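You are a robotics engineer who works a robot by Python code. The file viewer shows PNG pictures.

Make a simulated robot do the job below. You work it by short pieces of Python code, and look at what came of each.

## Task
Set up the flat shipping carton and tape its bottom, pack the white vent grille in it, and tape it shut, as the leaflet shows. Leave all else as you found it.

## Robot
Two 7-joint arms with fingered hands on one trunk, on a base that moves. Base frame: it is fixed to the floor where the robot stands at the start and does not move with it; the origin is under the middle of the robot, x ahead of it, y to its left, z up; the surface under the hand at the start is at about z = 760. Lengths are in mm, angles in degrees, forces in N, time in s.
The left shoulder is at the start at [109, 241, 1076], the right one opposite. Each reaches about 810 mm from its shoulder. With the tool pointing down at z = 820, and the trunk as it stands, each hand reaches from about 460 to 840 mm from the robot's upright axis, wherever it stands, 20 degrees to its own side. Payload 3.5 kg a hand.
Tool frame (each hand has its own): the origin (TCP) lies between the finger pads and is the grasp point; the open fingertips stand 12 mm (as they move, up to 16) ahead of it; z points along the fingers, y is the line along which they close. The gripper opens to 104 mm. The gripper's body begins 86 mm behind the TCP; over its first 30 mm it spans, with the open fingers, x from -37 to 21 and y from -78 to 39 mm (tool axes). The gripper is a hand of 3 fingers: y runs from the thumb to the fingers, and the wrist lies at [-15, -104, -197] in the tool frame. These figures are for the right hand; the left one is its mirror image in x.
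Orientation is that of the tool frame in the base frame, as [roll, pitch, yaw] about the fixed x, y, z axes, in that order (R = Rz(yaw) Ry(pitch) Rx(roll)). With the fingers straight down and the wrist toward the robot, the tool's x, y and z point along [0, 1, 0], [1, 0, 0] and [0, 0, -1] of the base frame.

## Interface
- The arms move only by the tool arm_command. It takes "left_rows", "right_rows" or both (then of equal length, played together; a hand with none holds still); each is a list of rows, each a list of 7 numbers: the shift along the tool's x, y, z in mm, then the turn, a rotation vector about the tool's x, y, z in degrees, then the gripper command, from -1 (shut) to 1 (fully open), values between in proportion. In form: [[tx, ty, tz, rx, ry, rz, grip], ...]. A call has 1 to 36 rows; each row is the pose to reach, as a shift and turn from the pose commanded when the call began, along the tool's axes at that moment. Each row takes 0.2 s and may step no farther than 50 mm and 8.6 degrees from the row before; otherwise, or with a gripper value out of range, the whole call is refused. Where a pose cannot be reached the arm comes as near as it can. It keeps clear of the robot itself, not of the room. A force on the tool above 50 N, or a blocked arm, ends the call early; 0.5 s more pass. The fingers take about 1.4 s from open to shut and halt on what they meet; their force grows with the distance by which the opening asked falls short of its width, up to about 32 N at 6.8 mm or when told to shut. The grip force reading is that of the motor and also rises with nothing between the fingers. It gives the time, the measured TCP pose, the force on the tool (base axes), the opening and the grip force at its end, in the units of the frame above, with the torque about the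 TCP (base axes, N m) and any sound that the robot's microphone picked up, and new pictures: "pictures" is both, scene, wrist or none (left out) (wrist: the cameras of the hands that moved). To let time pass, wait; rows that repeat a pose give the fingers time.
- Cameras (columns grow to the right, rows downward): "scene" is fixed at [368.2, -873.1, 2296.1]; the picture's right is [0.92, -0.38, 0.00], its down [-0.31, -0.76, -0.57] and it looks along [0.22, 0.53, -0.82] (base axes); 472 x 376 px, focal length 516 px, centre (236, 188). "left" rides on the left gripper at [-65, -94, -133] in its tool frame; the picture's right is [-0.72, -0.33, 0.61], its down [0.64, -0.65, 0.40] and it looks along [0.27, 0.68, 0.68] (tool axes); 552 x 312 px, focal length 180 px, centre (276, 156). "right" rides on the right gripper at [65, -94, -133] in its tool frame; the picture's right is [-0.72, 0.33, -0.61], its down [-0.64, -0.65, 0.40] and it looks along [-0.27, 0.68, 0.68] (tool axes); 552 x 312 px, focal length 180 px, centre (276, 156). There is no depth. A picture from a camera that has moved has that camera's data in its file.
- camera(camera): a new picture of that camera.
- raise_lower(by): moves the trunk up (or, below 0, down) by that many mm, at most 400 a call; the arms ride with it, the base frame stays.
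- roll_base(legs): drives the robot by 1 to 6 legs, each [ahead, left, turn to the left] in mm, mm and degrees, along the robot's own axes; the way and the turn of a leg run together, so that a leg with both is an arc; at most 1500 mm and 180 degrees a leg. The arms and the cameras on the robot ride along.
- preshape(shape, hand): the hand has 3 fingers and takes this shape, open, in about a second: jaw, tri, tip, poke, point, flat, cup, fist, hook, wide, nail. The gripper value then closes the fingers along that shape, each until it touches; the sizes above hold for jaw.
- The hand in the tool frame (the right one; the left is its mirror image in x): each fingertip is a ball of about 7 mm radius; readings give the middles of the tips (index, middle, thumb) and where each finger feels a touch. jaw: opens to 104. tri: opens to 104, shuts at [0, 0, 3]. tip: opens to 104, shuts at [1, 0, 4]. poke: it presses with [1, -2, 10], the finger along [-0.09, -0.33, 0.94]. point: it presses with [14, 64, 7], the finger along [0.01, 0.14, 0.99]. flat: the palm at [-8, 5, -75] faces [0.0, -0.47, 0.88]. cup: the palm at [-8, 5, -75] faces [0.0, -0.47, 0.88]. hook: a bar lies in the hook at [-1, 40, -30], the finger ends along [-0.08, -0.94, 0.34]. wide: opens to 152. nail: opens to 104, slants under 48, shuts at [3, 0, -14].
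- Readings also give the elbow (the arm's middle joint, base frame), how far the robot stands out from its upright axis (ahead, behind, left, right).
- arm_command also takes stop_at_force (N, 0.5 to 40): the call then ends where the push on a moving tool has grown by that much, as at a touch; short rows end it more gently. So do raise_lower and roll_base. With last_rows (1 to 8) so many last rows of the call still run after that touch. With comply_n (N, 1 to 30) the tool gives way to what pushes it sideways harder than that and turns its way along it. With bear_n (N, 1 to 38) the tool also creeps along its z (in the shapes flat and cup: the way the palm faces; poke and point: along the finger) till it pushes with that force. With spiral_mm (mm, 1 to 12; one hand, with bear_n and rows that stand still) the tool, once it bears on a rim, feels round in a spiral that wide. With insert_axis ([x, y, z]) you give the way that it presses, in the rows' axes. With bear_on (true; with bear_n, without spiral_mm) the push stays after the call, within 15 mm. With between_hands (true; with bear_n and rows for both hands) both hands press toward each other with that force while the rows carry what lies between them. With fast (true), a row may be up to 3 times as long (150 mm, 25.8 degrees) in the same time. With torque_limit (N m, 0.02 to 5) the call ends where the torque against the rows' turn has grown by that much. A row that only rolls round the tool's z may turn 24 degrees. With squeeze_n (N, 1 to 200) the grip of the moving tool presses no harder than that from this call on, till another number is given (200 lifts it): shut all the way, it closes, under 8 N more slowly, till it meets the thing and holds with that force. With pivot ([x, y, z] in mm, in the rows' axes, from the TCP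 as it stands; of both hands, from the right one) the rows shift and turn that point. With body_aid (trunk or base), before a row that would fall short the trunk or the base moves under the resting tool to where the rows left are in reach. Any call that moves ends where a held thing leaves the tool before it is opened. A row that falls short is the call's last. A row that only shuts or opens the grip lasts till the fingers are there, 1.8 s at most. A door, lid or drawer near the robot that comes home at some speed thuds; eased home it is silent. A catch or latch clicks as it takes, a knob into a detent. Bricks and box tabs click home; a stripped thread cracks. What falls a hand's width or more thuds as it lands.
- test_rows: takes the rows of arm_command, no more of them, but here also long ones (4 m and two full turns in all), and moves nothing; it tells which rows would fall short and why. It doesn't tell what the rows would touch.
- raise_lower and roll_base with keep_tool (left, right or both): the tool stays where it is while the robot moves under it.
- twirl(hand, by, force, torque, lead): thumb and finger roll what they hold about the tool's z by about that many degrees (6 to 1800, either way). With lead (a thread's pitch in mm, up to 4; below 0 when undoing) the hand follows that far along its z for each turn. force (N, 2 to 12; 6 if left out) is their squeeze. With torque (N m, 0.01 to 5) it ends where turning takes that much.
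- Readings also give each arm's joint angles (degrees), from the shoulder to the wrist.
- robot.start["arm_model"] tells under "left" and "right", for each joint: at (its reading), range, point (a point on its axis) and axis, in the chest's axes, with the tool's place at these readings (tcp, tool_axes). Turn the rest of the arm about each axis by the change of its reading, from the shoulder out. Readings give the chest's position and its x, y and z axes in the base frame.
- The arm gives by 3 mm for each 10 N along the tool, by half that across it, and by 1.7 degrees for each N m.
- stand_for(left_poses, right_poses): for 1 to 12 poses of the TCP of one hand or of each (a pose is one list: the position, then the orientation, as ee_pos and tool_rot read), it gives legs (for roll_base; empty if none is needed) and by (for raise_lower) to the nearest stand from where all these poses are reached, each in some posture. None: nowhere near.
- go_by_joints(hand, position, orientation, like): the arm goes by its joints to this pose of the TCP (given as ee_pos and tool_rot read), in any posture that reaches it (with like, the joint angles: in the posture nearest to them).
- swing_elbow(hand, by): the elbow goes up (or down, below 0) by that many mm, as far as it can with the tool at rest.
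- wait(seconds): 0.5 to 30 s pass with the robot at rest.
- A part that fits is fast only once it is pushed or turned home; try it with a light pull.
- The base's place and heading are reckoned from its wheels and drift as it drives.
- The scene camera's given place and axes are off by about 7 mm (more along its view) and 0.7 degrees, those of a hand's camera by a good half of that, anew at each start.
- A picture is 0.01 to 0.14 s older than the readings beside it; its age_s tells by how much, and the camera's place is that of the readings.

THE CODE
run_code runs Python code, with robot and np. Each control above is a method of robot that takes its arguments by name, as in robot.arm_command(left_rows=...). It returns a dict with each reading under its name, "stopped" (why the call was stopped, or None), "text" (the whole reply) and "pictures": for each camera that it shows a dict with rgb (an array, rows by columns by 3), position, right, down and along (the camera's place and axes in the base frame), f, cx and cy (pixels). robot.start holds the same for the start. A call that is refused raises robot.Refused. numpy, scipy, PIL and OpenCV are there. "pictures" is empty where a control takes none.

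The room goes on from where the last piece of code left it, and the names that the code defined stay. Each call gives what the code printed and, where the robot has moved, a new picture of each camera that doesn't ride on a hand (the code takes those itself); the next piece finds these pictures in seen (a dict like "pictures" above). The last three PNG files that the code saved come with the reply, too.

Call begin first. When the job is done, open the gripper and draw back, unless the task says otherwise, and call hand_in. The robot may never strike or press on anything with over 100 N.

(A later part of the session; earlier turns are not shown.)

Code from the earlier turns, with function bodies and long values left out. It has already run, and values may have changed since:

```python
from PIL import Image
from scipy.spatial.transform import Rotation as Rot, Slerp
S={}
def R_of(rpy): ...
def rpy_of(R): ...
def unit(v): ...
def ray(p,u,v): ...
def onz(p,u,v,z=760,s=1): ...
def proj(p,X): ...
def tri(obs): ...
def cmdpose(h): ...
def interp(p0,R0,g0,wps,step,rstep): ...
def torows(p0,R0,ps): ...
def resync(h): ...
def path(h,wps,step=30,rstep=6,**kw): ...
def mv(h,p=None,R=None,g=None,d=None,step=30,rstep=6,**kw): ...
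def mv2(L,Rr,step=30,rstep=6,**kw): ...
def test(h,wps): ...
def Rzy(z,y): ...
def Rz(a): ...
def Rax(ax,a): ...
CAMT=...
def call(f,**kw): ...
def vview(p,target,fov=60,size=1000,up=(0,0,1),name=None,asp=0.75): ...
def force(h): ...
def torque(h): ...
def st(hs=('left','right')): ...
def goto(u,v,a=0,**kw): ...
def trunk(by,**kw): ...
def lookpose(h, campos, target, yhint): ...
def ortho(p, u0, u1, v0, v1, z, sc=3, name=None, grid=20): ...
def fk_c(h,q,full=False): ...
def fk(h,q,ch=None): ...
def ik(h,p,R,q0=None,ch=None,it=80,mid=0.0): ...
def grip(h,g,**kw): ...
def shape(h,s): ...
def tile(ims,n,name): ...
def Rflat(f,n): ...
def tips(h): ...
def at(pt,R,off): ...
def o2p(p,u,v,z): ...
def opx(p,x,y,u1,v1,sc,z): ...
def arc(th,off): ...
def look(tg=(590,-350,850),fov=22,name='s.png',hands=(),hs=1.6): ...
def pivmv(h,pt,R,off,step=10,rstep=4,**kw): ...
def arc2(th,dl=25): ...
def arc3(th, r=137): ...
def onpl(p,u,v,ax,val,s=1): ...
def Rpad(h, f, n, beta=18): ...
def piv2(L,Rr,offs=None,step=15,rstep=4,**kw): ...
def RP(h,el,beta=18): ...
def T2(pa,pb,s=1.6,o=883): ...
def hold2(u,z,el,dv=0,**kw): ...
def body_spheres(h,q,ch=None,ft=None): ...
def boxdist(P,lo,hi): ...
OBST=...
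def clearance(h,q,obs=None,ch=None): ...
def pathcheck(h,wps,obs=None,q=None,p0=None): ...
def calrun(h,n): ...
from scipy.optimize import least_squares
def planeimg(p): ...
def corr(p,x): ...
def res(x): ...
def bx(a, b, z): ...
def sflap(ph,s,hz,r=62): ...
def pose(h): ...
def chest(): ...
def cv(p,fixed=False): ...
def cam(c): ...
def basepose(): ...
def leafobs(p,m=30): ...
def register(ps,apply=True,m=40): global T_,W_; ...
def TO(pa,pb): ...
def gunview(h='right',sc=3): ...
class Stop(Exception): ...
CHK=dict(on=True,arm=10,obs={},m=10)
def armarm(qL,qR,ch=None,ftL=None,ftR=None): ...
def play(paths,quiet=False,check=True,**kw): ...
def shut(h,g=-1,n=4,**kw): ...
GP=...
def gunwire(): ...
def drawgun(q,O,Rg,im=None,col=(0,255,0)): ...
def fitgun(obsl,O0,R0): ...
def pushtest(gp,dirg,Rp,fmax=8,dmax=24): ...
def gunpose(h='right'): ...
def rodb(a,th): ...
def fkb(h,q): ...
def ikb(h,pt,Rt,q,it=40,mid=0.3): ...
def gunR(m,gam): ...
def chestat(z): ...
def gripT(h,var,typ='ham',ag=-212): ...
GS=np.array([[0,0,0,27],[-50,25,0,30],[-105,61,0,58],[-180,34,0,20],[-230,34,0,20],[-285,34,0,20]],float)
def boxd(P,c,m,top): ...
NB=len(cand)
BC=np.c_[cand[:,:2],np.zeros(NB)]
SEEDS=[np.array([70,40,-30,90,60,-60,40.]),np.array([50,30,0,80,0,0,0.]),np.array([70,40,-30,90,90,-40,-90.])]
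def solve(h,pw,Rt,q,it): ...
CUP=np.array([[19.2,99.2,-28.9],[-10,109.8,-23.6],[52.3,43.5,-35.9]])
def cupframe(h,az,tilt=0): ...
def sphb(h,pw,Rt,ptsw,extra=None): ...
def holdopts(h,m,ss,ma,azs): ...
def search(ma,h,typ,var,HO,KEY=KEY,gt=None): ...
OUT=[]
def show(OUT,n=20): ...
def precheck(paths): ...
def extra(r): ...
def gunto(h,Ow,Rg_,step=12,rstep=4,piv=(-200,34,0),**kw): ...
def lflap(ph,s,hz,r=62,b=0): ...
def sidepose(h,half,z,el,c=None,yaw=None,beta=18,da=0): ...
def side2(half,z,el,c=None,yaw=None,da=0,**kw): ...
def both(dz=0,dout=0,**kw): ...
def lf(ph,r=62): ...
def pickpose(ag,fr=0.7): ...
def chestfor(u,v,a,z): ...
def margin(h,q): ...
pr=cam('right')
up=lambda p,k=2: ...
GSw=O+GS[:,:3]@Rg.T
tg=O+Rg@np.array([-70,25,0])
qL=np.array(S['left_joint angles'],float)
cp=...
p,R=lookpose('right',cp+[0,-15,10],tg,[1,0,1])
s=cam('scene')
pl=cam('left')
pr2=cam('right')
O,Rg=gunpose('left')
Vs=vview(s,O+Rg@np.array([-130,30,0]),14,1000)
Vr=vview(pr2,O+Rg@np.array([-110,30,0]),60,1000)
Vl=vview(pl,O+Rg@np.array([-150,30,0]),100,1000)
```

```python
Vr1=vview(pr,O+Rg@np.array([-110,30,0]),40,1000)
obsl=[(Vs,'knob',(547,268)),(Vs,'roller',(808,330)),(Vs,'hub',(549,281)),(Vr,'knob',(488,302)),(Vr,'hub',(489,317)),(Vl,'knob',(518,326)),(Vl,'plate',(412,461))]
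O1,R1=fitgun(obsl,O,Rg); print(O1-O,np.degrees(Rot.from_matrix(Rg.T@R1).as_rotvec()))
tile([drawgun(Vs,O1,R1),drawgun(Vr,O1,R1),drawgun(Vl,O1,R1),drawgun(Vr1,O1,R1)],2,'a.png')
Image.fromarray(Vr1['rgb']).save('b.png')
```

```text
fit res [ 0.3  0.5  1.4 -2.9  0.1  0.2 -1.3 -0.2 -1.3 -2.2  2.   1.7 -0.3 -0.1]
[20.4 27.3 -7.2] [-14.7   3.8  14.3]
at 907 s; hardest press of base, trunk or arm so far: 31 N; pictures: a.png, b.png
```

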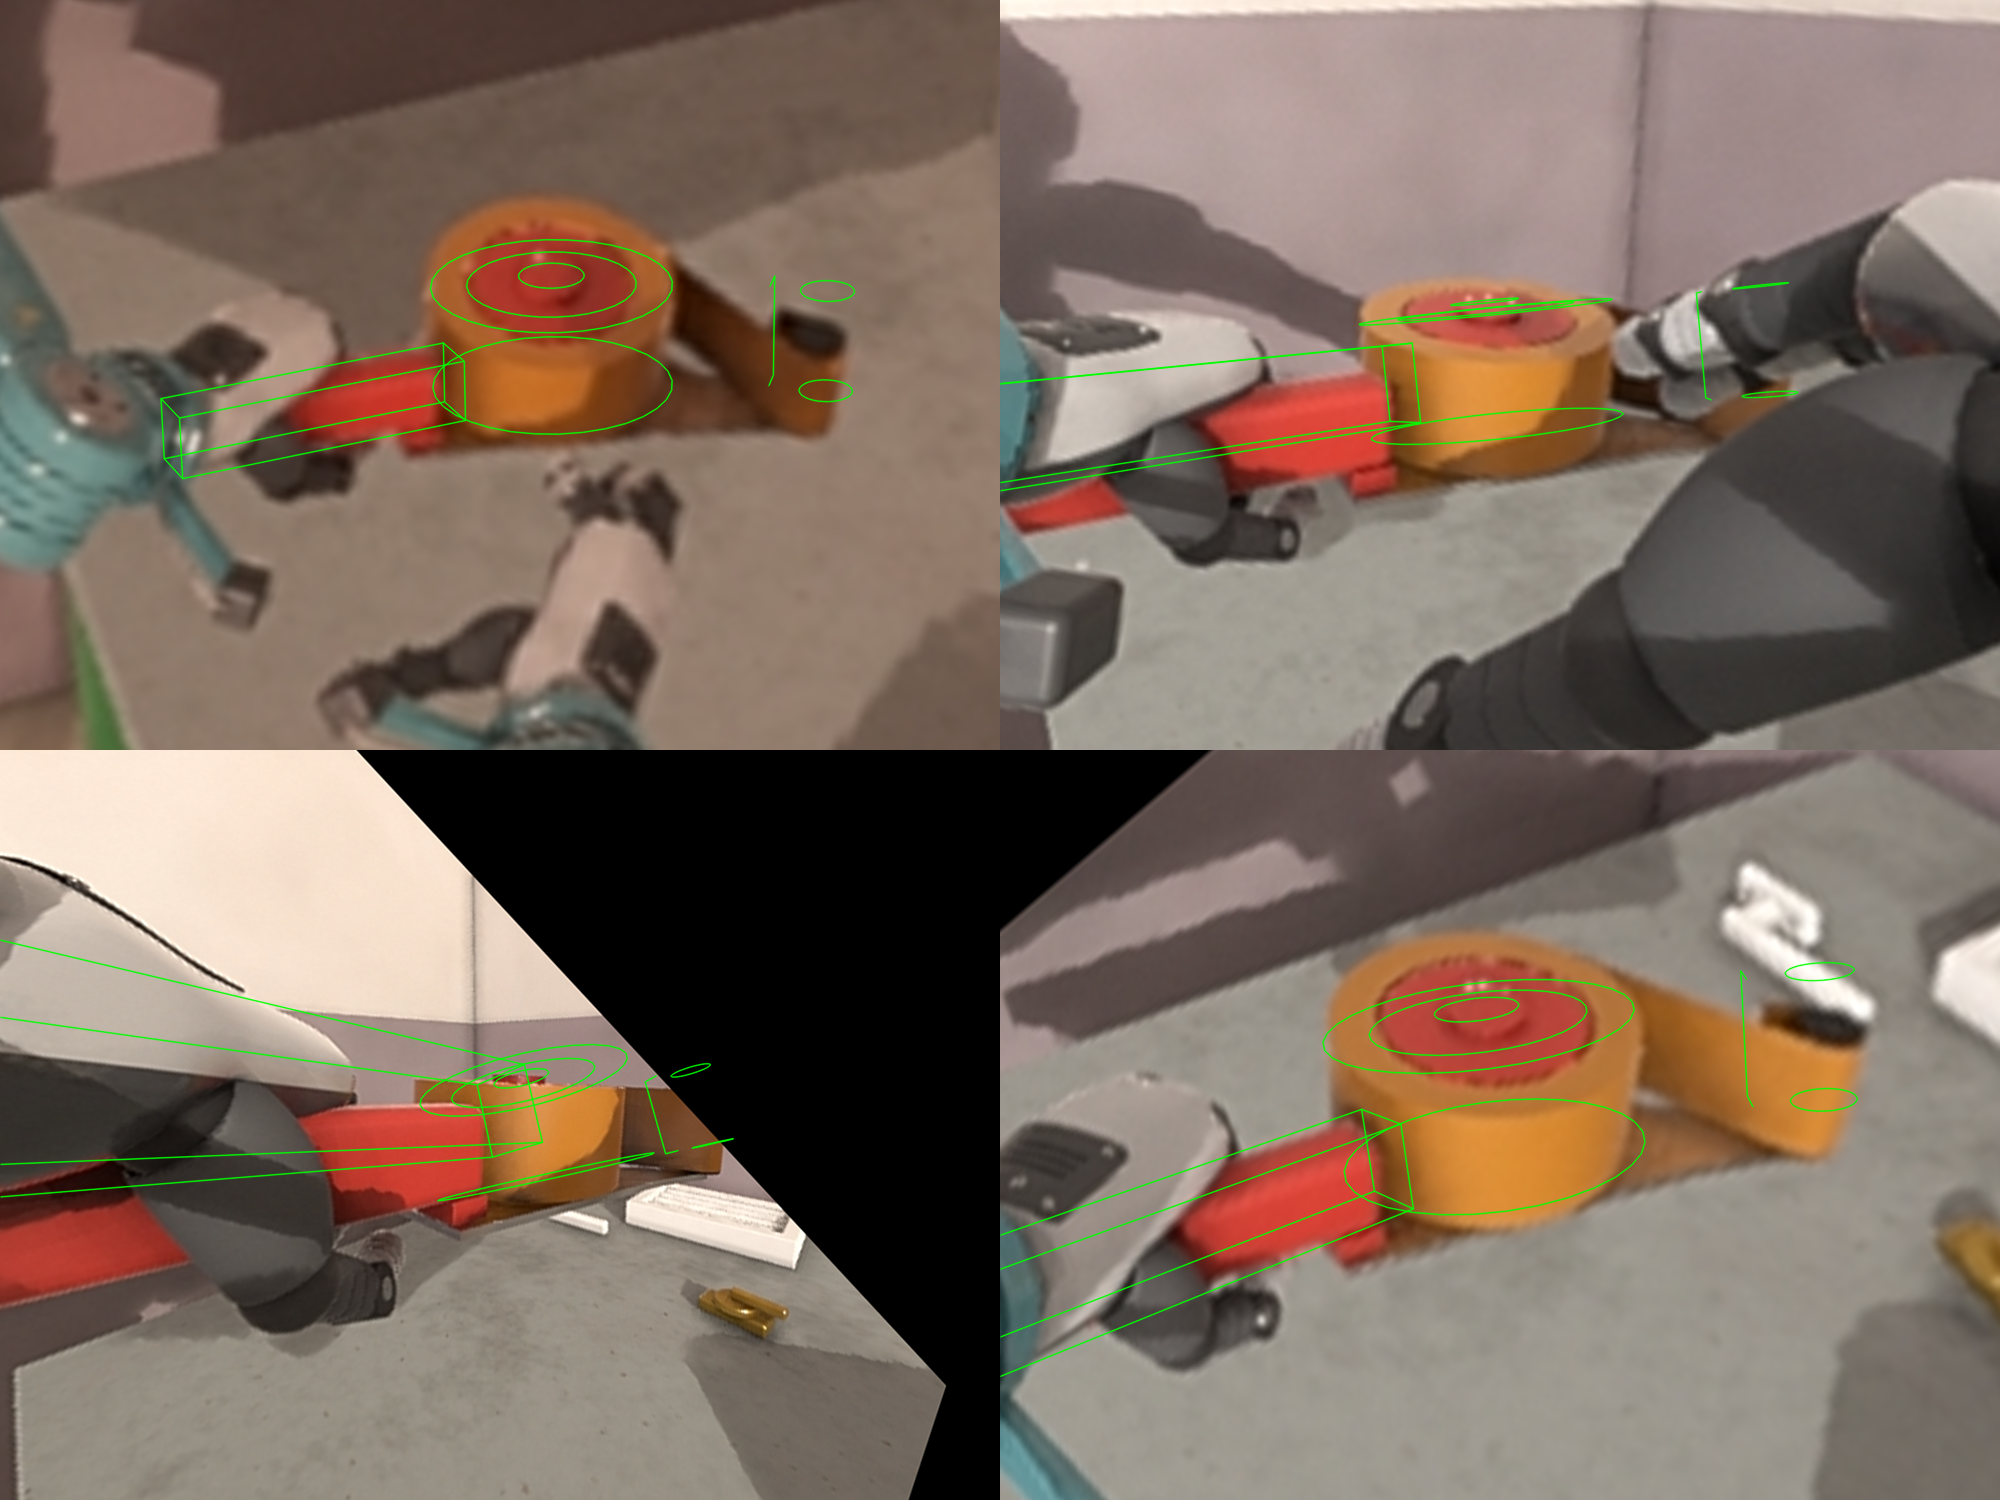

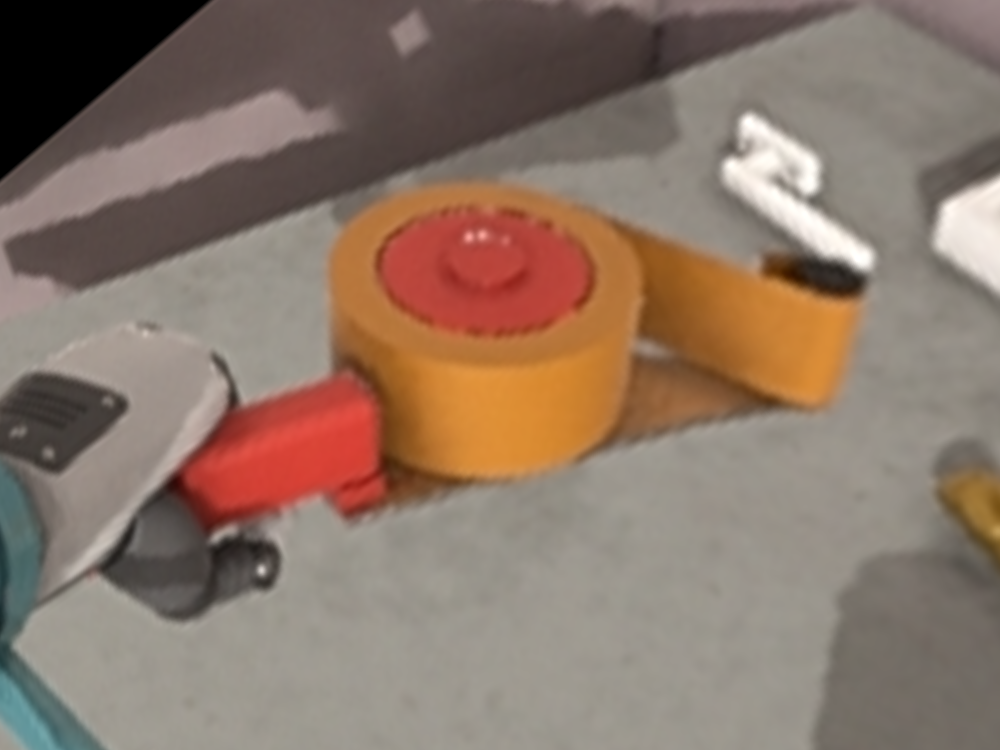

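```python
CIRC={'rim':([-105.2,61.1,24],53.5),'rimb':([-105.2,61.1,-24],53.5),'hubr':([-105.2,61.1,24.5],37.5),'rol':([0,0,24],11.8),'rolb':([0,0,-24],11.8)}
def fitgun2(obsl,O0,R0,free=(),prior=0.02):
    t=np.linspace(0,2*np.pi,241)
    def segd(P,x):
        a=P[:-1];b=P[1:];d=b-a; s=np.clip(((x-a)*d).sum(1)/np.maximum((d*d).sum(1),1e-9),0,1); e=a+d*s[:,None]-x; i=np.argmin((e*e).sum(1))
        return np.linalg.norm(e[i])*np.sign(d[i,0]*e[i,1]-d[i,1]*e[i,0])
    def rs(x):
        R=Rot.from_rotvec(np.radians(x[3:6])).as_matrix()@R0; O=O0+x[:3]; out=[]
        for q,k,px in obsl:
            Oq=O
            for j,fq in enumerate(free):
                if fq is q: Oq=O+x[6+2*j]*q['right']+x[7+2*j]*q['down']
            sc=np.linalg.norm(O0-q['position'])/q['f']; w=1/np.hypot(1,sc*q['f']/700); px=np.array(px,float)
            if isinstance(k,str) and k in CIRC:
                c0,r=CIRC[k]; P=np.array(c0)+r*np.stack([np.cos(t),np.sin(t),0*t],1); out.append([segd(proj(q,Oq+P@R.T),px)*sc*w])
            elif isinstance(k,tuple):
                P=np.linspace(k[0],k[1],5); out.append([segd(proj(q,Oq+P@R.T),px)*sc*w])
            else: out.append((proj(q,Oq+R@np.array(GP[k] if isinstance(k,str) else k))-px)*sc*w)
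        out.append(x*prior); return np.concatenate(out)
    s=least_squares(rs,np.zeros(6+2*len(free)),loss='soft_l1',diff_step=None); print('res',np.round(s.fun[:-len(s.x)],1),'x',np.round(s.x,1))
    return O0+s.x[:3],Rot.from_rotvec(np.radians(s.x[3:6])).as_matrix()@R0
obsl=[(Vs,'knob',(547,268)),(Vs,'roller',(812,332)),(Vs,'hub',(550,284)),(Vr,'knob',(488,302)),(Vr,'hub',(489,318)),(Vl,'knob',(518,326)),
 (Vr1,'knob',(486,258)),(Vr1,'roller',(828,277)),(Vr1,'hub',(486,270))]
obsl+=[(Vr1,'rim',x) for x in((331,268),(644,278),(480,182),(495,365))]+[(Vr1,'hubr',x) for x in((377,268),(595,272),(485,206),(490,336))]+[(Vr1,'rimb',(500,479))]
obsl+=[(Vs,'rim',x) for x in((428,283),(673,283),(550,196))]+[(Vs,'hubr',x) for x in((467,283),(634,283),(548,226),(552,343))]
obsl+=[(Vr,'rim',x) for x in((359,318),(616,322),(490,277),(488,364))]+[(Vr,'rimb',(495,476))]+[(Vl,'rim',(415,329)),(Vl,'rim',(624,338)),(Vl,'rimb',(530,454))]
O1,R1=fitgun2(obsl,O,Rg,free=(Vs,)); print(O1-O,np.degrees(Rot.from_matrix(Rg.T@R1).as_rotvec()))
tile([drawgun(Vs,O1,R1),drawgun(Vr,O1,R1),drawgun(Vl,O1,R1),drawgun(Vr1,O1,R1)],2,'a.png')
```

```text
res [ 0.4  0.9  1.2  0.3 -0.2 -0.6  0.7 -0.6  0.2 -3.3  4.7  0.5 -0.8  0.1  0.9 -0.3 -0.9 -0.6  1.5 -1.7 -0.8  1.3  1.2 -1.  -0.4  0.1 -0.2 -0.  -0.6 -0.4  0.4
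 -0.1  0.6 -0.4 -1.8 -0.1  0.7 -2.7 -1.7 -4.  -0.7  1.7] x [ 15.8  21.1 -21.3   7.6   1.8   7.1  -2.8  -1. ]
[ 15.8  21.1 -21.3] [7.1 1.8 7.6]
at 907 s; hardest press of base, trunk or arm so far: 31 N; pictures: a.png
```

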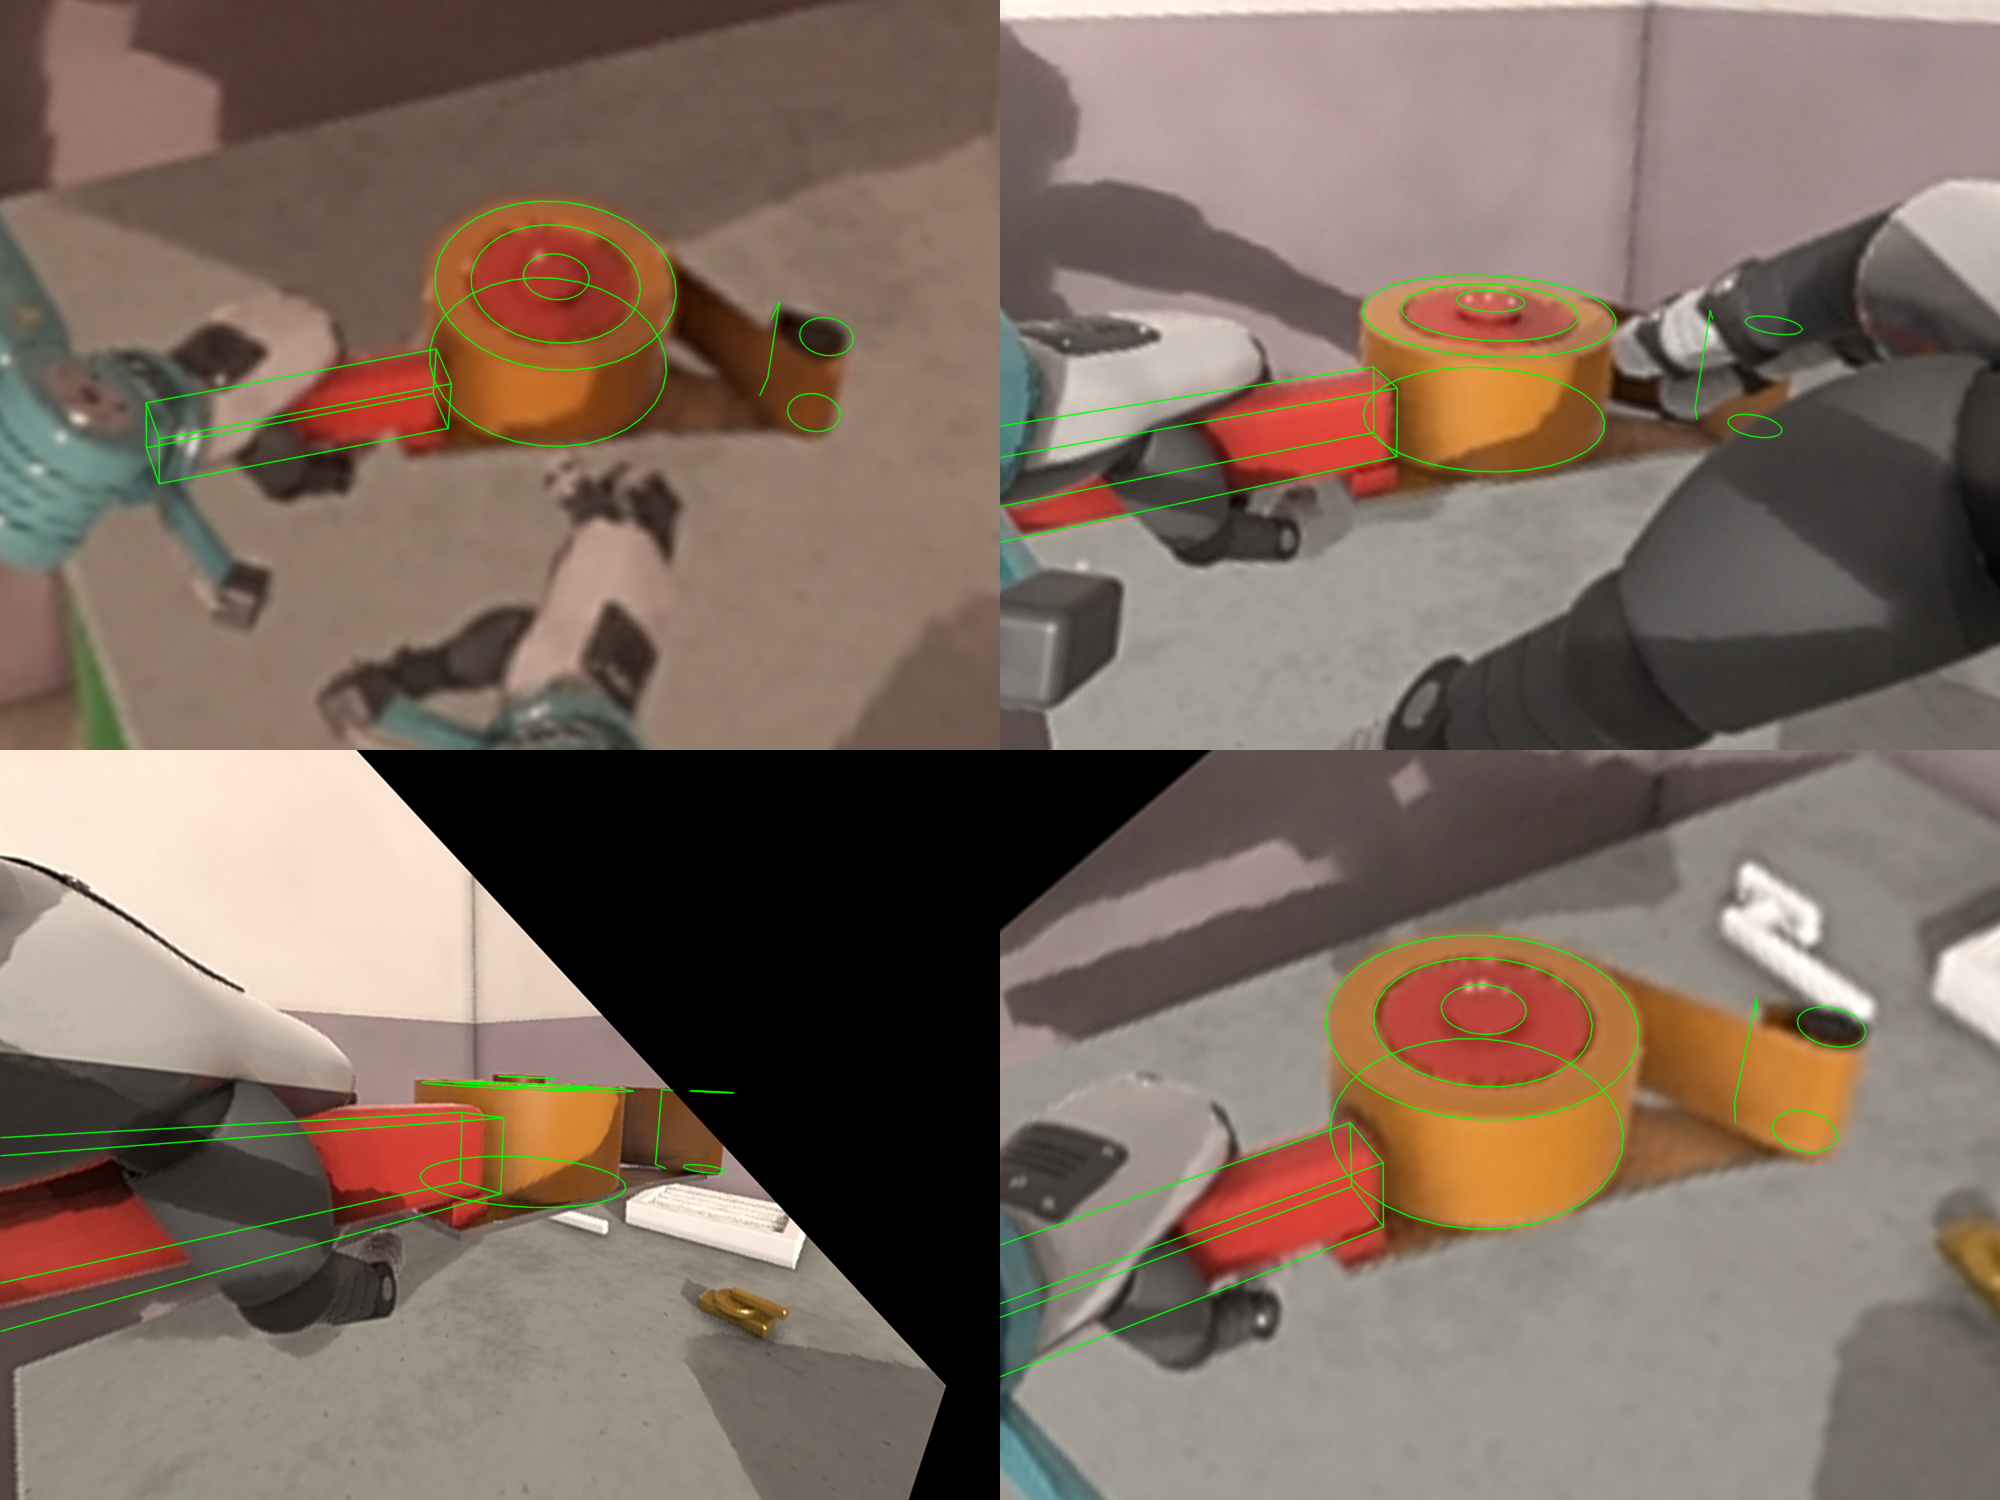

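```python
p,R=pose('left'); GO=R.T@(O1-p); GR=R.T@R1; print(GO,np.round(GR,3).tolist()); PLREF=pl
import time
t0=time.time()
print(type(OUT),len(OUT),BC[:3],NB)
OUT2=[]
for ma in (100,110,120,130,140):
    m=Rz(ma)@np.array([1,0,0.])
    HO=[holdopts('right',m,(90,),ma,(-30,0,30)),holdopts('right',m,(-90,-60),ma,(-30,0,30))]
    sc,K=search(ma,'left','ham','top',HO,gt=(GO,GR)); OUT2.append(('left','ham','top',ma,sc))
    print(ma,time.time()-t0)
show(OUT2,6)
```

```text
[-194.2  134.1   -9.9] [[-0.663, 0.748, 0.012], [0.692, 0.607, 0.389], [0.284, 0.266, -0.921]]
<class 'list'> 144 [[ 420. -300.    0.]
 [ 420. -300.    0.]
 [ 420. -300.    0.]] 105
100 0.7289152145385742
110 1.4086687564849854
120 2.0853493213653564
130 2.800692081451416
140 3.7771549224853516

left ham top 110 one 12 [ 420.  200. 1320.] [90. 20.] [-90. -10.] | A 17 [ 420.  100. 1320.] [ 90. -10.] | B 24 [ 560.    0. 1320.] [-90. -10.]
left ham top 120 one 11 [ 490.  200. 1320.] [90. 30.] [-90.   0.] | A 16 [ 420.  100. 1200.] [90.  0.] | B 28 [ 630.  100. 1320.] [-90.   0.]
left ham top 100 one 8 [ 560.  100. 1200.] [90. 10.] [-90. -20.] | A 16 [ 420.  100. 1320.] [90. 10.] | B 24 [ 630.  100. 1080.] [-90. -20.]
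left ham top 130 one -4 [ 560.  200. 1320.] [90. 10.] [-90.  10.] | A 16 [ 420.  200. 1320.] [90. 40.] | B 18 [ 630.  200. 1200.] [-90.  10.]
left ham top 140 one -7 [ 560.  200. 1320.] [90. 20.] [-60.  20.] | A 18 [ 420.  200. 1320.] [90. 20.] | B 3 [ 560.  200. 1320.] [-60.  20.]

left ham top 110 one 12 [ 420.  200. 1320.] [90. 20.] [-90. -10.] | A 17 [ 420.  100. 1320.] [ 90. -10.] | B 24 [ 560.    0. 1320.] [-90. -10.]
left ham top 100 one 8 [ 560.  100. 1200.] [90. 10.] [-90. -20.] | A 16 [ 420.  100. 1320.] [90. 10.] | B 24 [ 630.  100. 1080.] [-90. -20.]
left ham top 130 one -4 [ 560.  200. 1320.] [90. 10.] [-90.  10.] | A 16 [ 420.  200. 1320.] [90. 40.] | B 18 [ 630.  200. 1200.] [-90.  10.]
left ham top 120 one 11 [ 490.  200. 1320.] [90. 30.] [-90.   0.] | A 16 [ 420.  100. 1200.] [90.  0.] | B 28 [ 630.  100. 1320.] [-90.   0.]
left ham top 140 one -7 [ 560.  200. 1320.] [90. 20.] [-60.  20.] | A 18 [ 420.  200. 1320.] [90. 20.] | B 3 [ 560.  200. 1320.] [-60.  20.]
at 907 s; hardest press of base, trunk or arm so far: 31 N; pictures: none, as the robot has not moved
```

```python
KEY2=[(-170,896,-15),(-145,896,-15),(-145,951,-10),(-120,963,0),(-40,963,5),(50,963,18),(133,963,30),(145,945,55),(145,890,68),(155,890,32)]
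def trial(ah,le,cz,ma,KEYS=KEY2,seed=None,pr_=True,dz=0):
    ch=chestat(cz); m=Rz(ma)@np.array([1,0,0.]); q=SEEDS[0] if seed is None else seed; out=[]
    for s_,z,g in KEYS:
        Rg_=gunR(m,g); Rt=Rg_@GR.T; pw=np.array([ah,le,z+dz])+m*s_-Rt@GO
        q,e1,e2_=ik('left',pw,Rt,q,ch,it=60,mid=0.3); out.append(q)
        if pr_: print((s_,z,g),np.round(pw),np.round(q),round(e1),round(margin('left',q)),'elbow',np.round(fk('left',q,ch)[2][3]))
    return out
for a in((450,150,1300,115),(560,100,1300,115)):
    print(a); qs=trial(*a)
Rt,c=cupframe('right',0); print(np.round(Rt,2),c)
for x in([-15,-104,-197],[65,-94,-133],[-8,5,-75],*CUP): print(np.round(Rt@(np.array(x)-c)))
```

```text
(450, 150, 1300, 115)
(-170, 896, -15) [ 626.  -89. 1090.] [ 82. -13. -88.  51.  49. -65. -77.] 0 10 elbow [ 321.  147. 1263.]
(-145, 896, -15) [ 616.  -66. 1090.] [ 81.  -6. -87.  62.  46. -68. -74.] 0 17 elbow [ 329.  180. 1257.]
(-145, 951, -10) [ 609.  -50. 1155.] [ 87.   1. -84.  74.  50. -71. -70.] 0 24 elbow [ 337.  218. 1288.]
(-120, 963, 0) [ 582.    6. 1182.] [ 86.  18. -82.  98.  45. -70. -60.] 0 41 elbow [ 330.  307. 1285.]
(-40, 963, 5) [ 540.   96. 1187.] [ 83.  39. -79. 119.  44. -67. -56.] 0 25 elbow [ 286.  408. 1275.]
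(50, 963, 18) [ 481.  224. 1192.] [ 72.  75. -72. 138.  43. -42. -57.] 0 6 elbow [ 136.  525. 1276.]
(133, 963, 30) [ 425.  342. 1186.] [ 52. 108. -70. 135.  48.   5. -64.] 0 9 elbow [ -10.  536. 1348.]
(145, 945, 55) [ 383.  434. 1125.] [ 45. 104. -95. 112.  53.  58. -70.] 0 32 elbow [  -0.  540. 1332.]
(145, 890, 68) [ 367.  468. 1034.] [ 23.  84. -90.  85.  58.  87. -69.] 0 28 elbow [  59.  538. 1245.]
(155, 890, 32) [ 413.  369. 1111.] [ 36. 105. -74. 127.  64.  23. -90.] 0 17 elbow [  12.  539. 1345.]
(560, 100, 1300, 115)
(-170, 896, -15) [ 736. -139. 1090.] [ 84. -18. -94.  26.  61. -49. -90.] 105 5 elbow [ 312.  122. 1267.]
(-145, 896, -15) [ 726. -116. 1090.] [ 85. -18. -99.  26.  67. -49. -91.] 74 5 elbow [ 311.  119. 1272.]
(-145, 951, -10) [ 719. -100. 1155.] [ 91. -19. -96.  26.  72. -50. -93.] 36 4 elbow [ 310.  114. 1303.]
(-120, 963, 0) [ 692.  -44. 1182.] [ 92.  -2. -88.  52.  60. -51. -79.] 0 21 elbow [ 335.  201. 1309.]
(-40, 963, 5) [ 650.   46. 1187.] [ 88.  22. -84.  86.  51. -54. -68.] 0 45 elbow [ 325.  328. 1293.]
(50, 963, 18) [ 591.  174. 1192.] [ 78.  53. -77. 113.  46. -41. -63.] 0 31 elbow [ 235.  466. 1266.]
(133, 963, 30) [ 535.  292. 1186.] [ 69.  81. -76. 121.  55. -13. -70.] 0 23 elbow [ 109.  534. 1279.]
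(145, 945, 55) [ 493.  384. 1125.] [ 38.  88. -73. 106.  57.  41. -70.] 0 38 elbow [  66.  541. 1274.]
(145, 890, 68) [ 477.  418. 1034.] [ 27.  73. -75.  81.  55.  68. -65.] 0 47 elbow [  94.  520. 1199.]
(155, 890, 32) [ 523.  319. 1111.] [ 30.  80. -50. 115.  65.  -0. -91.] 0 29 elbow [  88.  534. 1246.]
[[-0.6  0.8  0.1]
 [ 0.8  0.6 -0.1]
 [-0.2  0.  -1. ]] [ 28.4  74.  -31.1]
[-133. -125.  167.]
[-166.  -64.   90.]
[-37. -66.  48.]
[26.  8.  0.]
[52. -8.  0.]
[-39.   0.  -0.]
at 907 s; hardest press of base, trunk or arm so far: 31 N; pictures: none, as the robot has not moved
```

```python
def B2T(x):
    b=basepose(); return np.array([b[0],b[1],0])+Rz(b[2])@np.array(x,float)
b=basepose(); Rt,c=cupframe('right',b[2]+20)
mv('right',d=[-40,-120,40])
mv('right',B2T([470,-250,1080]),Rt)
shape('right','cup'); trunk(90); st()
def gunsph(h,q,ch=None):
    p,R,_=fk(h,q,ch); return p+R@GO+GS[:,:3]@(R@GR).T,GS[:,3]
def jpath(h,q0,q1,n=12,pr_=True):
    o='right' if h=='left' else 'left'; Q,s_,_=body_spheres(o,np.array(S[o+'_joint angles'],float)); c,C=chest(); out=[]
    for t in np.linspace(0,1,n+1):
        q=q0*(1-t)+q1*t; p,R,pts=fk(h,q); P,r=gunsph(h,q); out.append((p,R))
        Pa,ra,ta=body_spheres(h,q); fo=np.array([x in('upper','fore') for x in ta])
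        if pr_: print(round(t,2),np.round(p),'roller',np.round(P[0]),'other',round((np.linalg.norm(P[:,None]-Q[None],axis=2)-r[:,None]-s_[None]).min()),'own',round((np.linalg.norm(P[:,None]-Pa[None,fo],axis=2)-r[:,None]-ra[None,fo]).min()),'trunk',round((np.linalg.norm(P[:,:2]-c[:2],axis=1)-r-120).min()),'zmin',round((P[:,2]-r).min()))
    return out
q0=np.array(S['left_joint angles'],float); q1=np.array([90,20,-84,86,45,-66,-62.])
JP=jpath('left',q0,q1)
```

```text
right p [ 398.8  -63.5 1084.8] z [-0.22, 0.78, -0.58] y [0.86, 0.44, 0.25] F [-0.4  0.2  0.6] T [-0.02, -0.03, 0.01] w 102.8 gf 0.2 j [ 70  12  -7  47  83 -89 -14]
  right p [ 234.7 -174.6 1080.5] z [0.14, -0.1, -0.99] y [0.66, 0.75, 0.02] F [ 0.5 -0.8  1.4] T [0.01, 0.01, -0.01] w 102.8 gf 0.1 j [ 53  44 -13 117  75 -99 -17]
chest [-164.4  160.4 1295.4] [-390.0, 364.0]
  left p [ 413.9  239.6 1025.3] z [0.22, 0.26, -0.94] y [0.72, 0.6, 0.34] F [-0.   0.4 -3.7] T [0.03, 0.44, -0.03] w 0.0 gf 0.0 j [  56   12  -58   84  -10 -113   84]
  right p [ 235.5 -173.8 1168.7] z [0.15, -0.1, -0.98] y [0.66, 0.75, 0.02] F [0.6 0.7 0.5] T [-0.04, 0.02, 0.01] w 59.9 gf 0.0 j [ 56  49 -24 112  78 -91 -18]
0.0 [ 412.  240. 1023.] roller [ 634.  173. 1067.] other 293 own 51 trunk 376 zmin 1016
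0.08 [ 417.  227. 1030.] roller [ 623.  111. 1042.] other 285 own 53 trunk 382 zmin 1008
0.17 [ 422.  216. 1038.] roller [ 598.   60. 1016.] other 277 own 55 trunk 387 zmin 989
0.25 [ 426.  205. 1048.] roller [564.  22. 991.] other 266 own 57 trunk 393 zmin 964
0.33 [ 431.  196. 1058.] roller [524.  -2. 969.] other 247 own 59 trunk 398 zmin 942
0.42 [ 436.  188. 1068.] roller [482. -11. 950.] other 228 own 59 trunk 404 zmin 923
0.5 [ 441.  179. 1080.] roller [443.  -7. 934.] other 213 own 59 trunk 409 zmin 907
0.58 [ 447.  170. 1092.] roller [410.   9. 923.] other 203 own 59 trunk 414 zmin 896
0.67 [ 453.  160. 1104.] roller [385.  34. 916.] other 197 own 59 trunk 414 zmin 889
0.75 [ 458.  149. 1117.] roller [370.  64. 915.] other 194 own 59 trunk 393 zmin 888
0.83 [ 462.  138. 1130.] roller [366.  96. 918.] other 195 own 59 trunk 384 zmin 891
0.92 [ 466.  125. 1143.] roller [371. 128. 927.] other 197 own 59 trunk 388 zmin 900
1.0 [ 468.  112. 1157.] roller [386. 155. 939.] other 200 own 59 trunk 399 zmin 912
at 914 s; hardest press of base, trunk or arm so far: 31 N; pictures: scene
```

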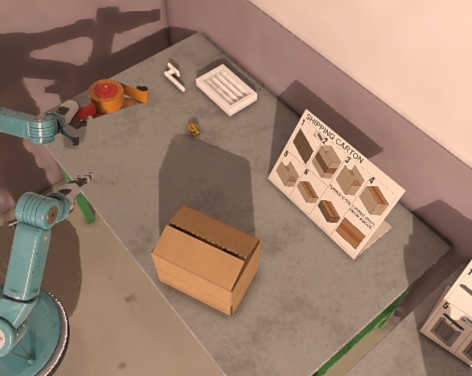

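```python
path('left',JP[1:],step=20,rstep=5)
print(gunpose('left'),S['left_elbow'],S['left_fingertips'])
s=look(gunpose('left')[0]+[0,0,120],20,hands=('left','right'))
```

```text
left p [ 464.9  113.9 1157.6] z [0.95, 0.15, -0.26] y [-0.09, -0.69, -0.72] F [ 0.  -1.1 -5. ] T [0.06, -0.21, 0.06] w 0.0 gf 0.0 j [ 88  20 -83  88  42 -67 -62]
(array([387.7, 158.2, 938.8]), array([[ 0. ,  0.4, -0.9],
       [ 0. , -0.9, -0.4],
       [-1. , -0. , -0. ]])) [94.5, 452.3, 1271.0] [[-4.7, -9.8, -47.8], [9.7, -6.5, -49.6], [-26.2, 13.9, -19.1]]
at 922 s; hardest press of base, trunk or arm so far: 31 N; pictures: scene, s.png, h.png
```

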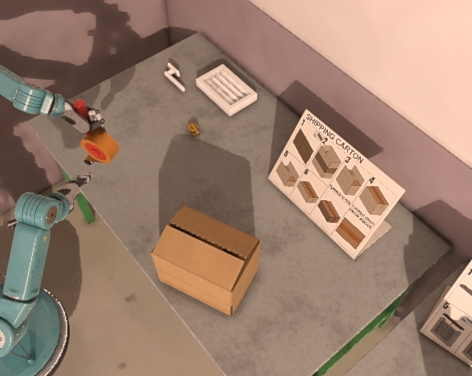

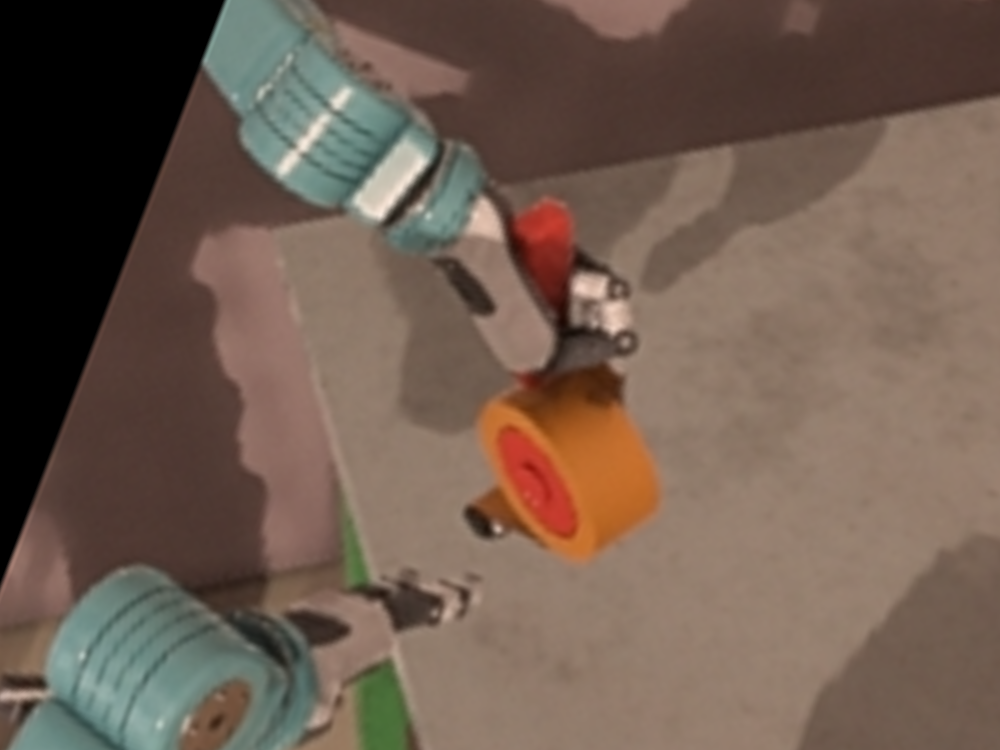

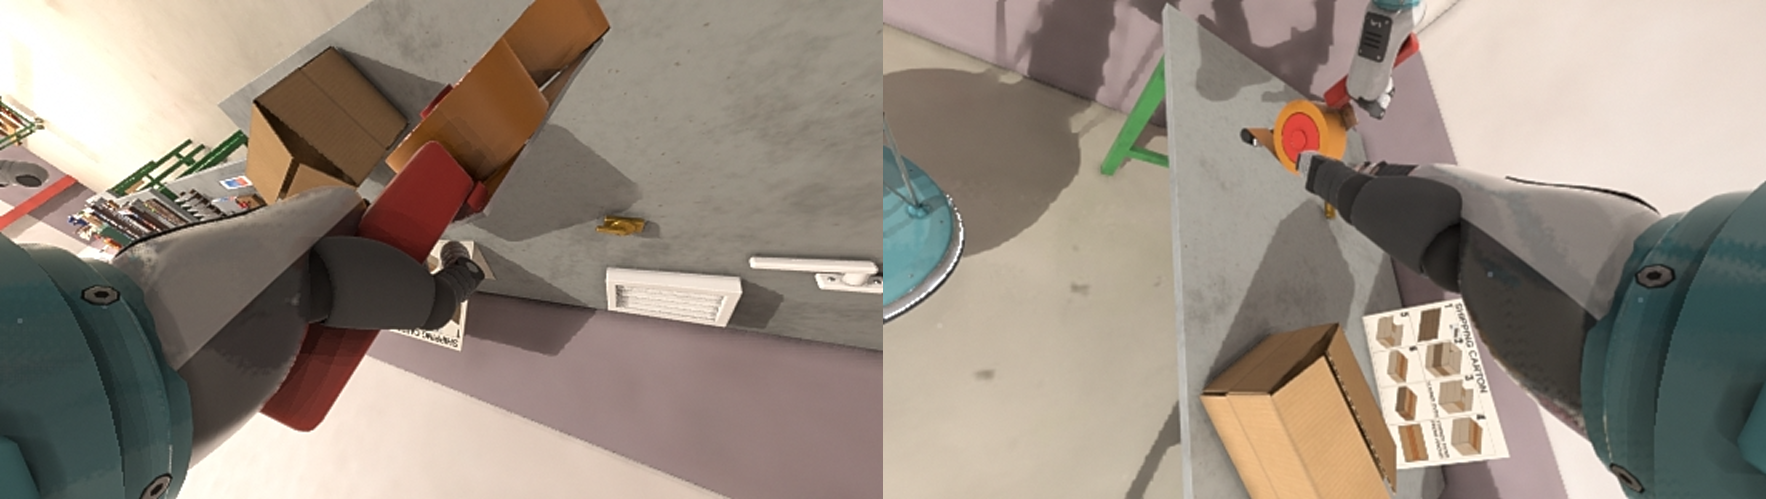

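```python
def lookpx(h,campos,target,yhint,px=(200,150)):
    c,a=CAMT[h]; rt=np.array([-0.72,0.33,-0.61]) if h=='right' else np.array([-0.72,-0.33,0.61]); dn=np.array([-0.64,-0.65,0.40]) if h=='right' else np.array([0.64,-0.65,0.40])
    x=(px[0]-276)/180*(1 if h=='right' else -1); a2=unit(a+rt*x+dn*(px[1]-156)/180); d=unit(np.array(target,float)-np.array(campos,float))
    def fr(a,b):
        b=unit(np.array(b,float)-a*(np.array(b,float)@a)); return np.stack([a,b,np.cross(a,b)],1)
    R=fr(d,yhint)@fr(a2,[0,1,0]).T
    return np.array(campos,float)-R@c,R
def sph(az,el): return np.array([np.cos(np.radians(az))*np.cos(np.radians(el)),np.sin(np.radians(az))*np.cos(np.radians(el)),np.sin(np.radians(el))])
def views(tg,azs,els,dist,obs=('box','leaf'),px=(200,150),h='right'):
    o='left' if h=='right' else 'right'; qL=np.array(S[o+'_joint angles'],float); Gs,Gr=gunsph('left',np.array(S['left_joint angles'],float)); out={}
    for az in azs:
      for el in els:
        cp=tg+dist*sph(az,el); best=None
        for ya in range(-90,136,45):
          for ye in (-30,20,60):
            p,R=lookpx(h,cp,tg,sph(ya,ye),px); q,e1,e2_=ik(h,p,R,it=30)
            if e1>3 or e2_>2: continue
            P,r,t=body_spheres(h,q); dg=(np.linalg.norm(P[:,None]-Gs[None],axis=2)-r[:,None]-Gr[None]).min() if HASGUN else 99
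            da=(armarm(qL,q) if h=='right' else armarm(q,qL))[0]; db=min((boxdist(P,*b)-r).min() for b in [CHK['obs'][k] for k in obs if k in CHK['obs']]+[OBST['table']])
            sc_=min(dg,da,db,margin(h,q)*4,60)-0.05*np.abs(q-np.array(S[h+'_joint angles'])).max()
            if best is None or sc_>best[0]: best=(round(sc_),round(dg),round(da),round(db),np.round(q),p,R)
        out[az,el]=best; print(az,el,best and best[:5])
    return out
HASGUN=True
O,Rg=gunpose('left'); VW=views(O+[0,0,40],(-160,-130,-100,-70),(-10,15),200)
```

```text
-160 -10 (43, 59, 95, 198, array([  7., -11., -28.,  90., -50.,  10., -24.]))
-160 15 (52, 56, 134, 209, array([ 54.,   5., -84.,  93., -17., -51., -44.]))
-130 -10 (38, 44, 176, 168, array([ 32.,  16., -60.,  81., -12.,  22., -79.]))
-130 15 (50, 55, 123, 187, array([  57.,   22.,  -80.,   95.,   40.,  -14., -102.]))
-100 -10 (29, 37, 166, 64, array([  64.,   12., -104.,   43.,   18.,   70.,  -84.]))
-100 15 (21, 26, 146, 66, array([ 38.,   2., -25.,  54.,  85., -72.,  78.]))
-70 -10 None
-70 15 None
at 922 s; hardest press of base, trunk or arm so far: 31 N; pictures: none, as the robot has not moved
```

```python
def chk_r(p,R,h='right'):
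    q,e1,e2_=ik(h,p,R,it=40); Gs,Gr=gunsph('left',np.array(S['left_joint angles'],float)); P,r,t=body_spheres(h,q)
    D=np.linalg.norm(P[:,None]-Gs[None],axis=2)-r[:,None]-Gr[None]
    print(np.round(p),np.round(q),round(e1),round(e2_),'gun',round(D.min()),t[np.unravel_index(D.argmin(),D.shape)[0]],armarm(np.array(S['left_joint angles'],float),q),{k:round((boxdist(P,*b)-r).min()) for k,b in list(CHK['obs'].items())+[('table',OBST['table'])]})
p0,R0=pose('right')
for az,el in((-160,25),(-135,30),(-150,10),(-175,15)):
    for px in((170,130),(150,170)):
        p,R=lookpx('right',O+[0,0,30]+210*sph(az,el),O+[0,0,30],R0[:,1],px); print(az,el,px,end=' '); chk_r(p,R)
```

```text
-160 25 (170, 130) [ 382.  112. 1078.] [ 43.   8. -58.  99. -12. -49. -11.] 0 0 gun 32 fing (40.546999593719434, 'palm', 'fing') {'leaf': 597, 'lwall': 673, 'bwall': 754, 'box': 263, 'table': 291}
-160 25 (150, 170) [ 376.  137. 1084.] [ 39.   8. -52.  99.  -1. -37. -20.] 0 0 gun 53 fing (45.6707424399616, 'palm', 'fing') {'leaf': 629, 'lwall': 651, 'bwall': 775, 'box': 258, 'table': 298}
-135 30 (170, 130) [ 426.   67. 1033.] [ 46.  11. -42.  81.  42. -37. -26.] 0 0 gun -30 thumb (16.977361682491768, 'thumb', 'fing') {'leaf': 497, 'lwall': 740, 'bwall': 689, 'box': 171, 'table': 294}
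-135 30 (150, 170) [ 425.   84. 1053.] [ 45.  11. -40.  79.  60. -29. -39.] 0 0 gun -14 fing (-4.854476696732819, 'thumb', 'fing') {'leaf': 514, 'lwall': 734, 'bwall': 700, 'box': 155, 'table': 299}
-150 10 (170, 130) [ 360.  111. 1074.] [ 27.  11. -47. 100. -11. -17. -33.] 0 0 gun 45 thumb (69.59872282220223, 'palm', 'fing') {'leaf': 643, 'lwall': 674, 'bwall': 812, 'box': 243, 'table': 249}
-150 10 (150, 170) [ 348.  134. 1077.] [ 32.  16. -52.  99.  15.  -8. -46.] 0 0 gun 67 thumb (60.00197244386055, 'cam', 'fing') {'leaf': 654, 'lwall': 658, 'bwall': 841, 'box': 225, 'table': 248}
-175 15 (170, 130) [ 351.  151. 1081.] [ 48.   2. -78.  94. -39. -64.  -2.] 0 0 gun 69 thumb (84.33258439775015, 'cam', 'fing') {'leaf': 645, 'lwall': 631, 'bwall': 782, 'box': 283, 'table': 268}
-175 15 (150, 170) [ 348.  177. 1078.] [ 41.   3. -70.  97. -36. -48.  -8.] 0 0 gun 93 thumb (83.96920615948171, 'cam', 'fing') {'leaf': 680, 'lwall': 603, 'bwall': 803, 'box': 295, 'table': 271}
at 922 s; hardest press of base, trunk or arm so far: 31 N; pictures: none, as the robot has not moved
```

```python
p,R=lookpx('right',O+[0,0,30]+200*sph(-175,12),O+[0,0,30],R0[:,1],(160,150))
p1,R1=lookpx('right',O+[0,0,30]+210*sph(-145,5),O+[0,0,30],R0[:,1],(150,170))
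chk_r(p,R); chk_r(p1,R1)
mv('right',p+[-90,-120,20],R); mv('right',p,R); A=cam('right')
mv('right',p1,R1); B=cam('right'); s=cam('scene')
O,Rg=gunpose('left')
VA=vview(A,O+Rg@np.array([-60,25,0]),70,1000,asp=1); VB=vview(B,O+Rg@np.array([-60,25,0]),70,1000,asp=1); Vs=vview(s,O+Rg@np.array([-100,30,0]),12,1000,asp=1)
tile([VA['rgb'],VB['rgb']],2,'a.png'); tile([drawgun(VA,O,Rg),drawgun(VB,O,Rg)],2,'b.png')
```

```text
[ 354.  169. 1075.] [ 43.   2. -74.  92. -44. -53.  -4.] 0 0 gun 81 thumb (94.09898708493907, 'cam', 'fing') {'leaf': 665, 'lwall': 610, 'bwall': 791, 'box': 293, 'table': 261}
[ 337.  133. 1072.] [ 37.  22. -60.  96.  28.   5. -58.] 0 0 gun 72 thumb (72.91683827944516, 'cam', 'fing') {'leaf': 656, 'lwall': 661, 'bwall': 868, 'box': 204, 'table': 227}
  right p [ 262.9   49.4 1095.4] z [0.93, -0.36, -0.1] y [0.37, 0.92, 0.13] F [ 0.2 -0.5 -0.2] T [-0.02, -0.04, -0.01] w 59.9 gf 0.0 j [ 28  25 -65 127 -39 -54 -17]
  right p [ 352.9  170.8 1074.3] z [0.93, -0.36, -0.1] y [0.37, 0.92, 0.13] F [-0.  -0.9 -0.4] T [-0.0, 0.03, 0.03] w 59.9 gf 0.1 j [ 36  -1 -66  93 -45 -48 -12]
  right p [ 335.1  134.4 1073.4] z [0.97, 0.24, -0.08] y [-0.2, 0.91, 0.37] F [ 0.2 -0.1  0.1] T [0.03, -0.02, -0.02] w 59.9 gf 0.0 j [ 33  19 -55  97 -40   4   5]
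at 929 s; hardest press of base, trunk or arm so far: 31 N; pictures: scene, a.png, b.png
```

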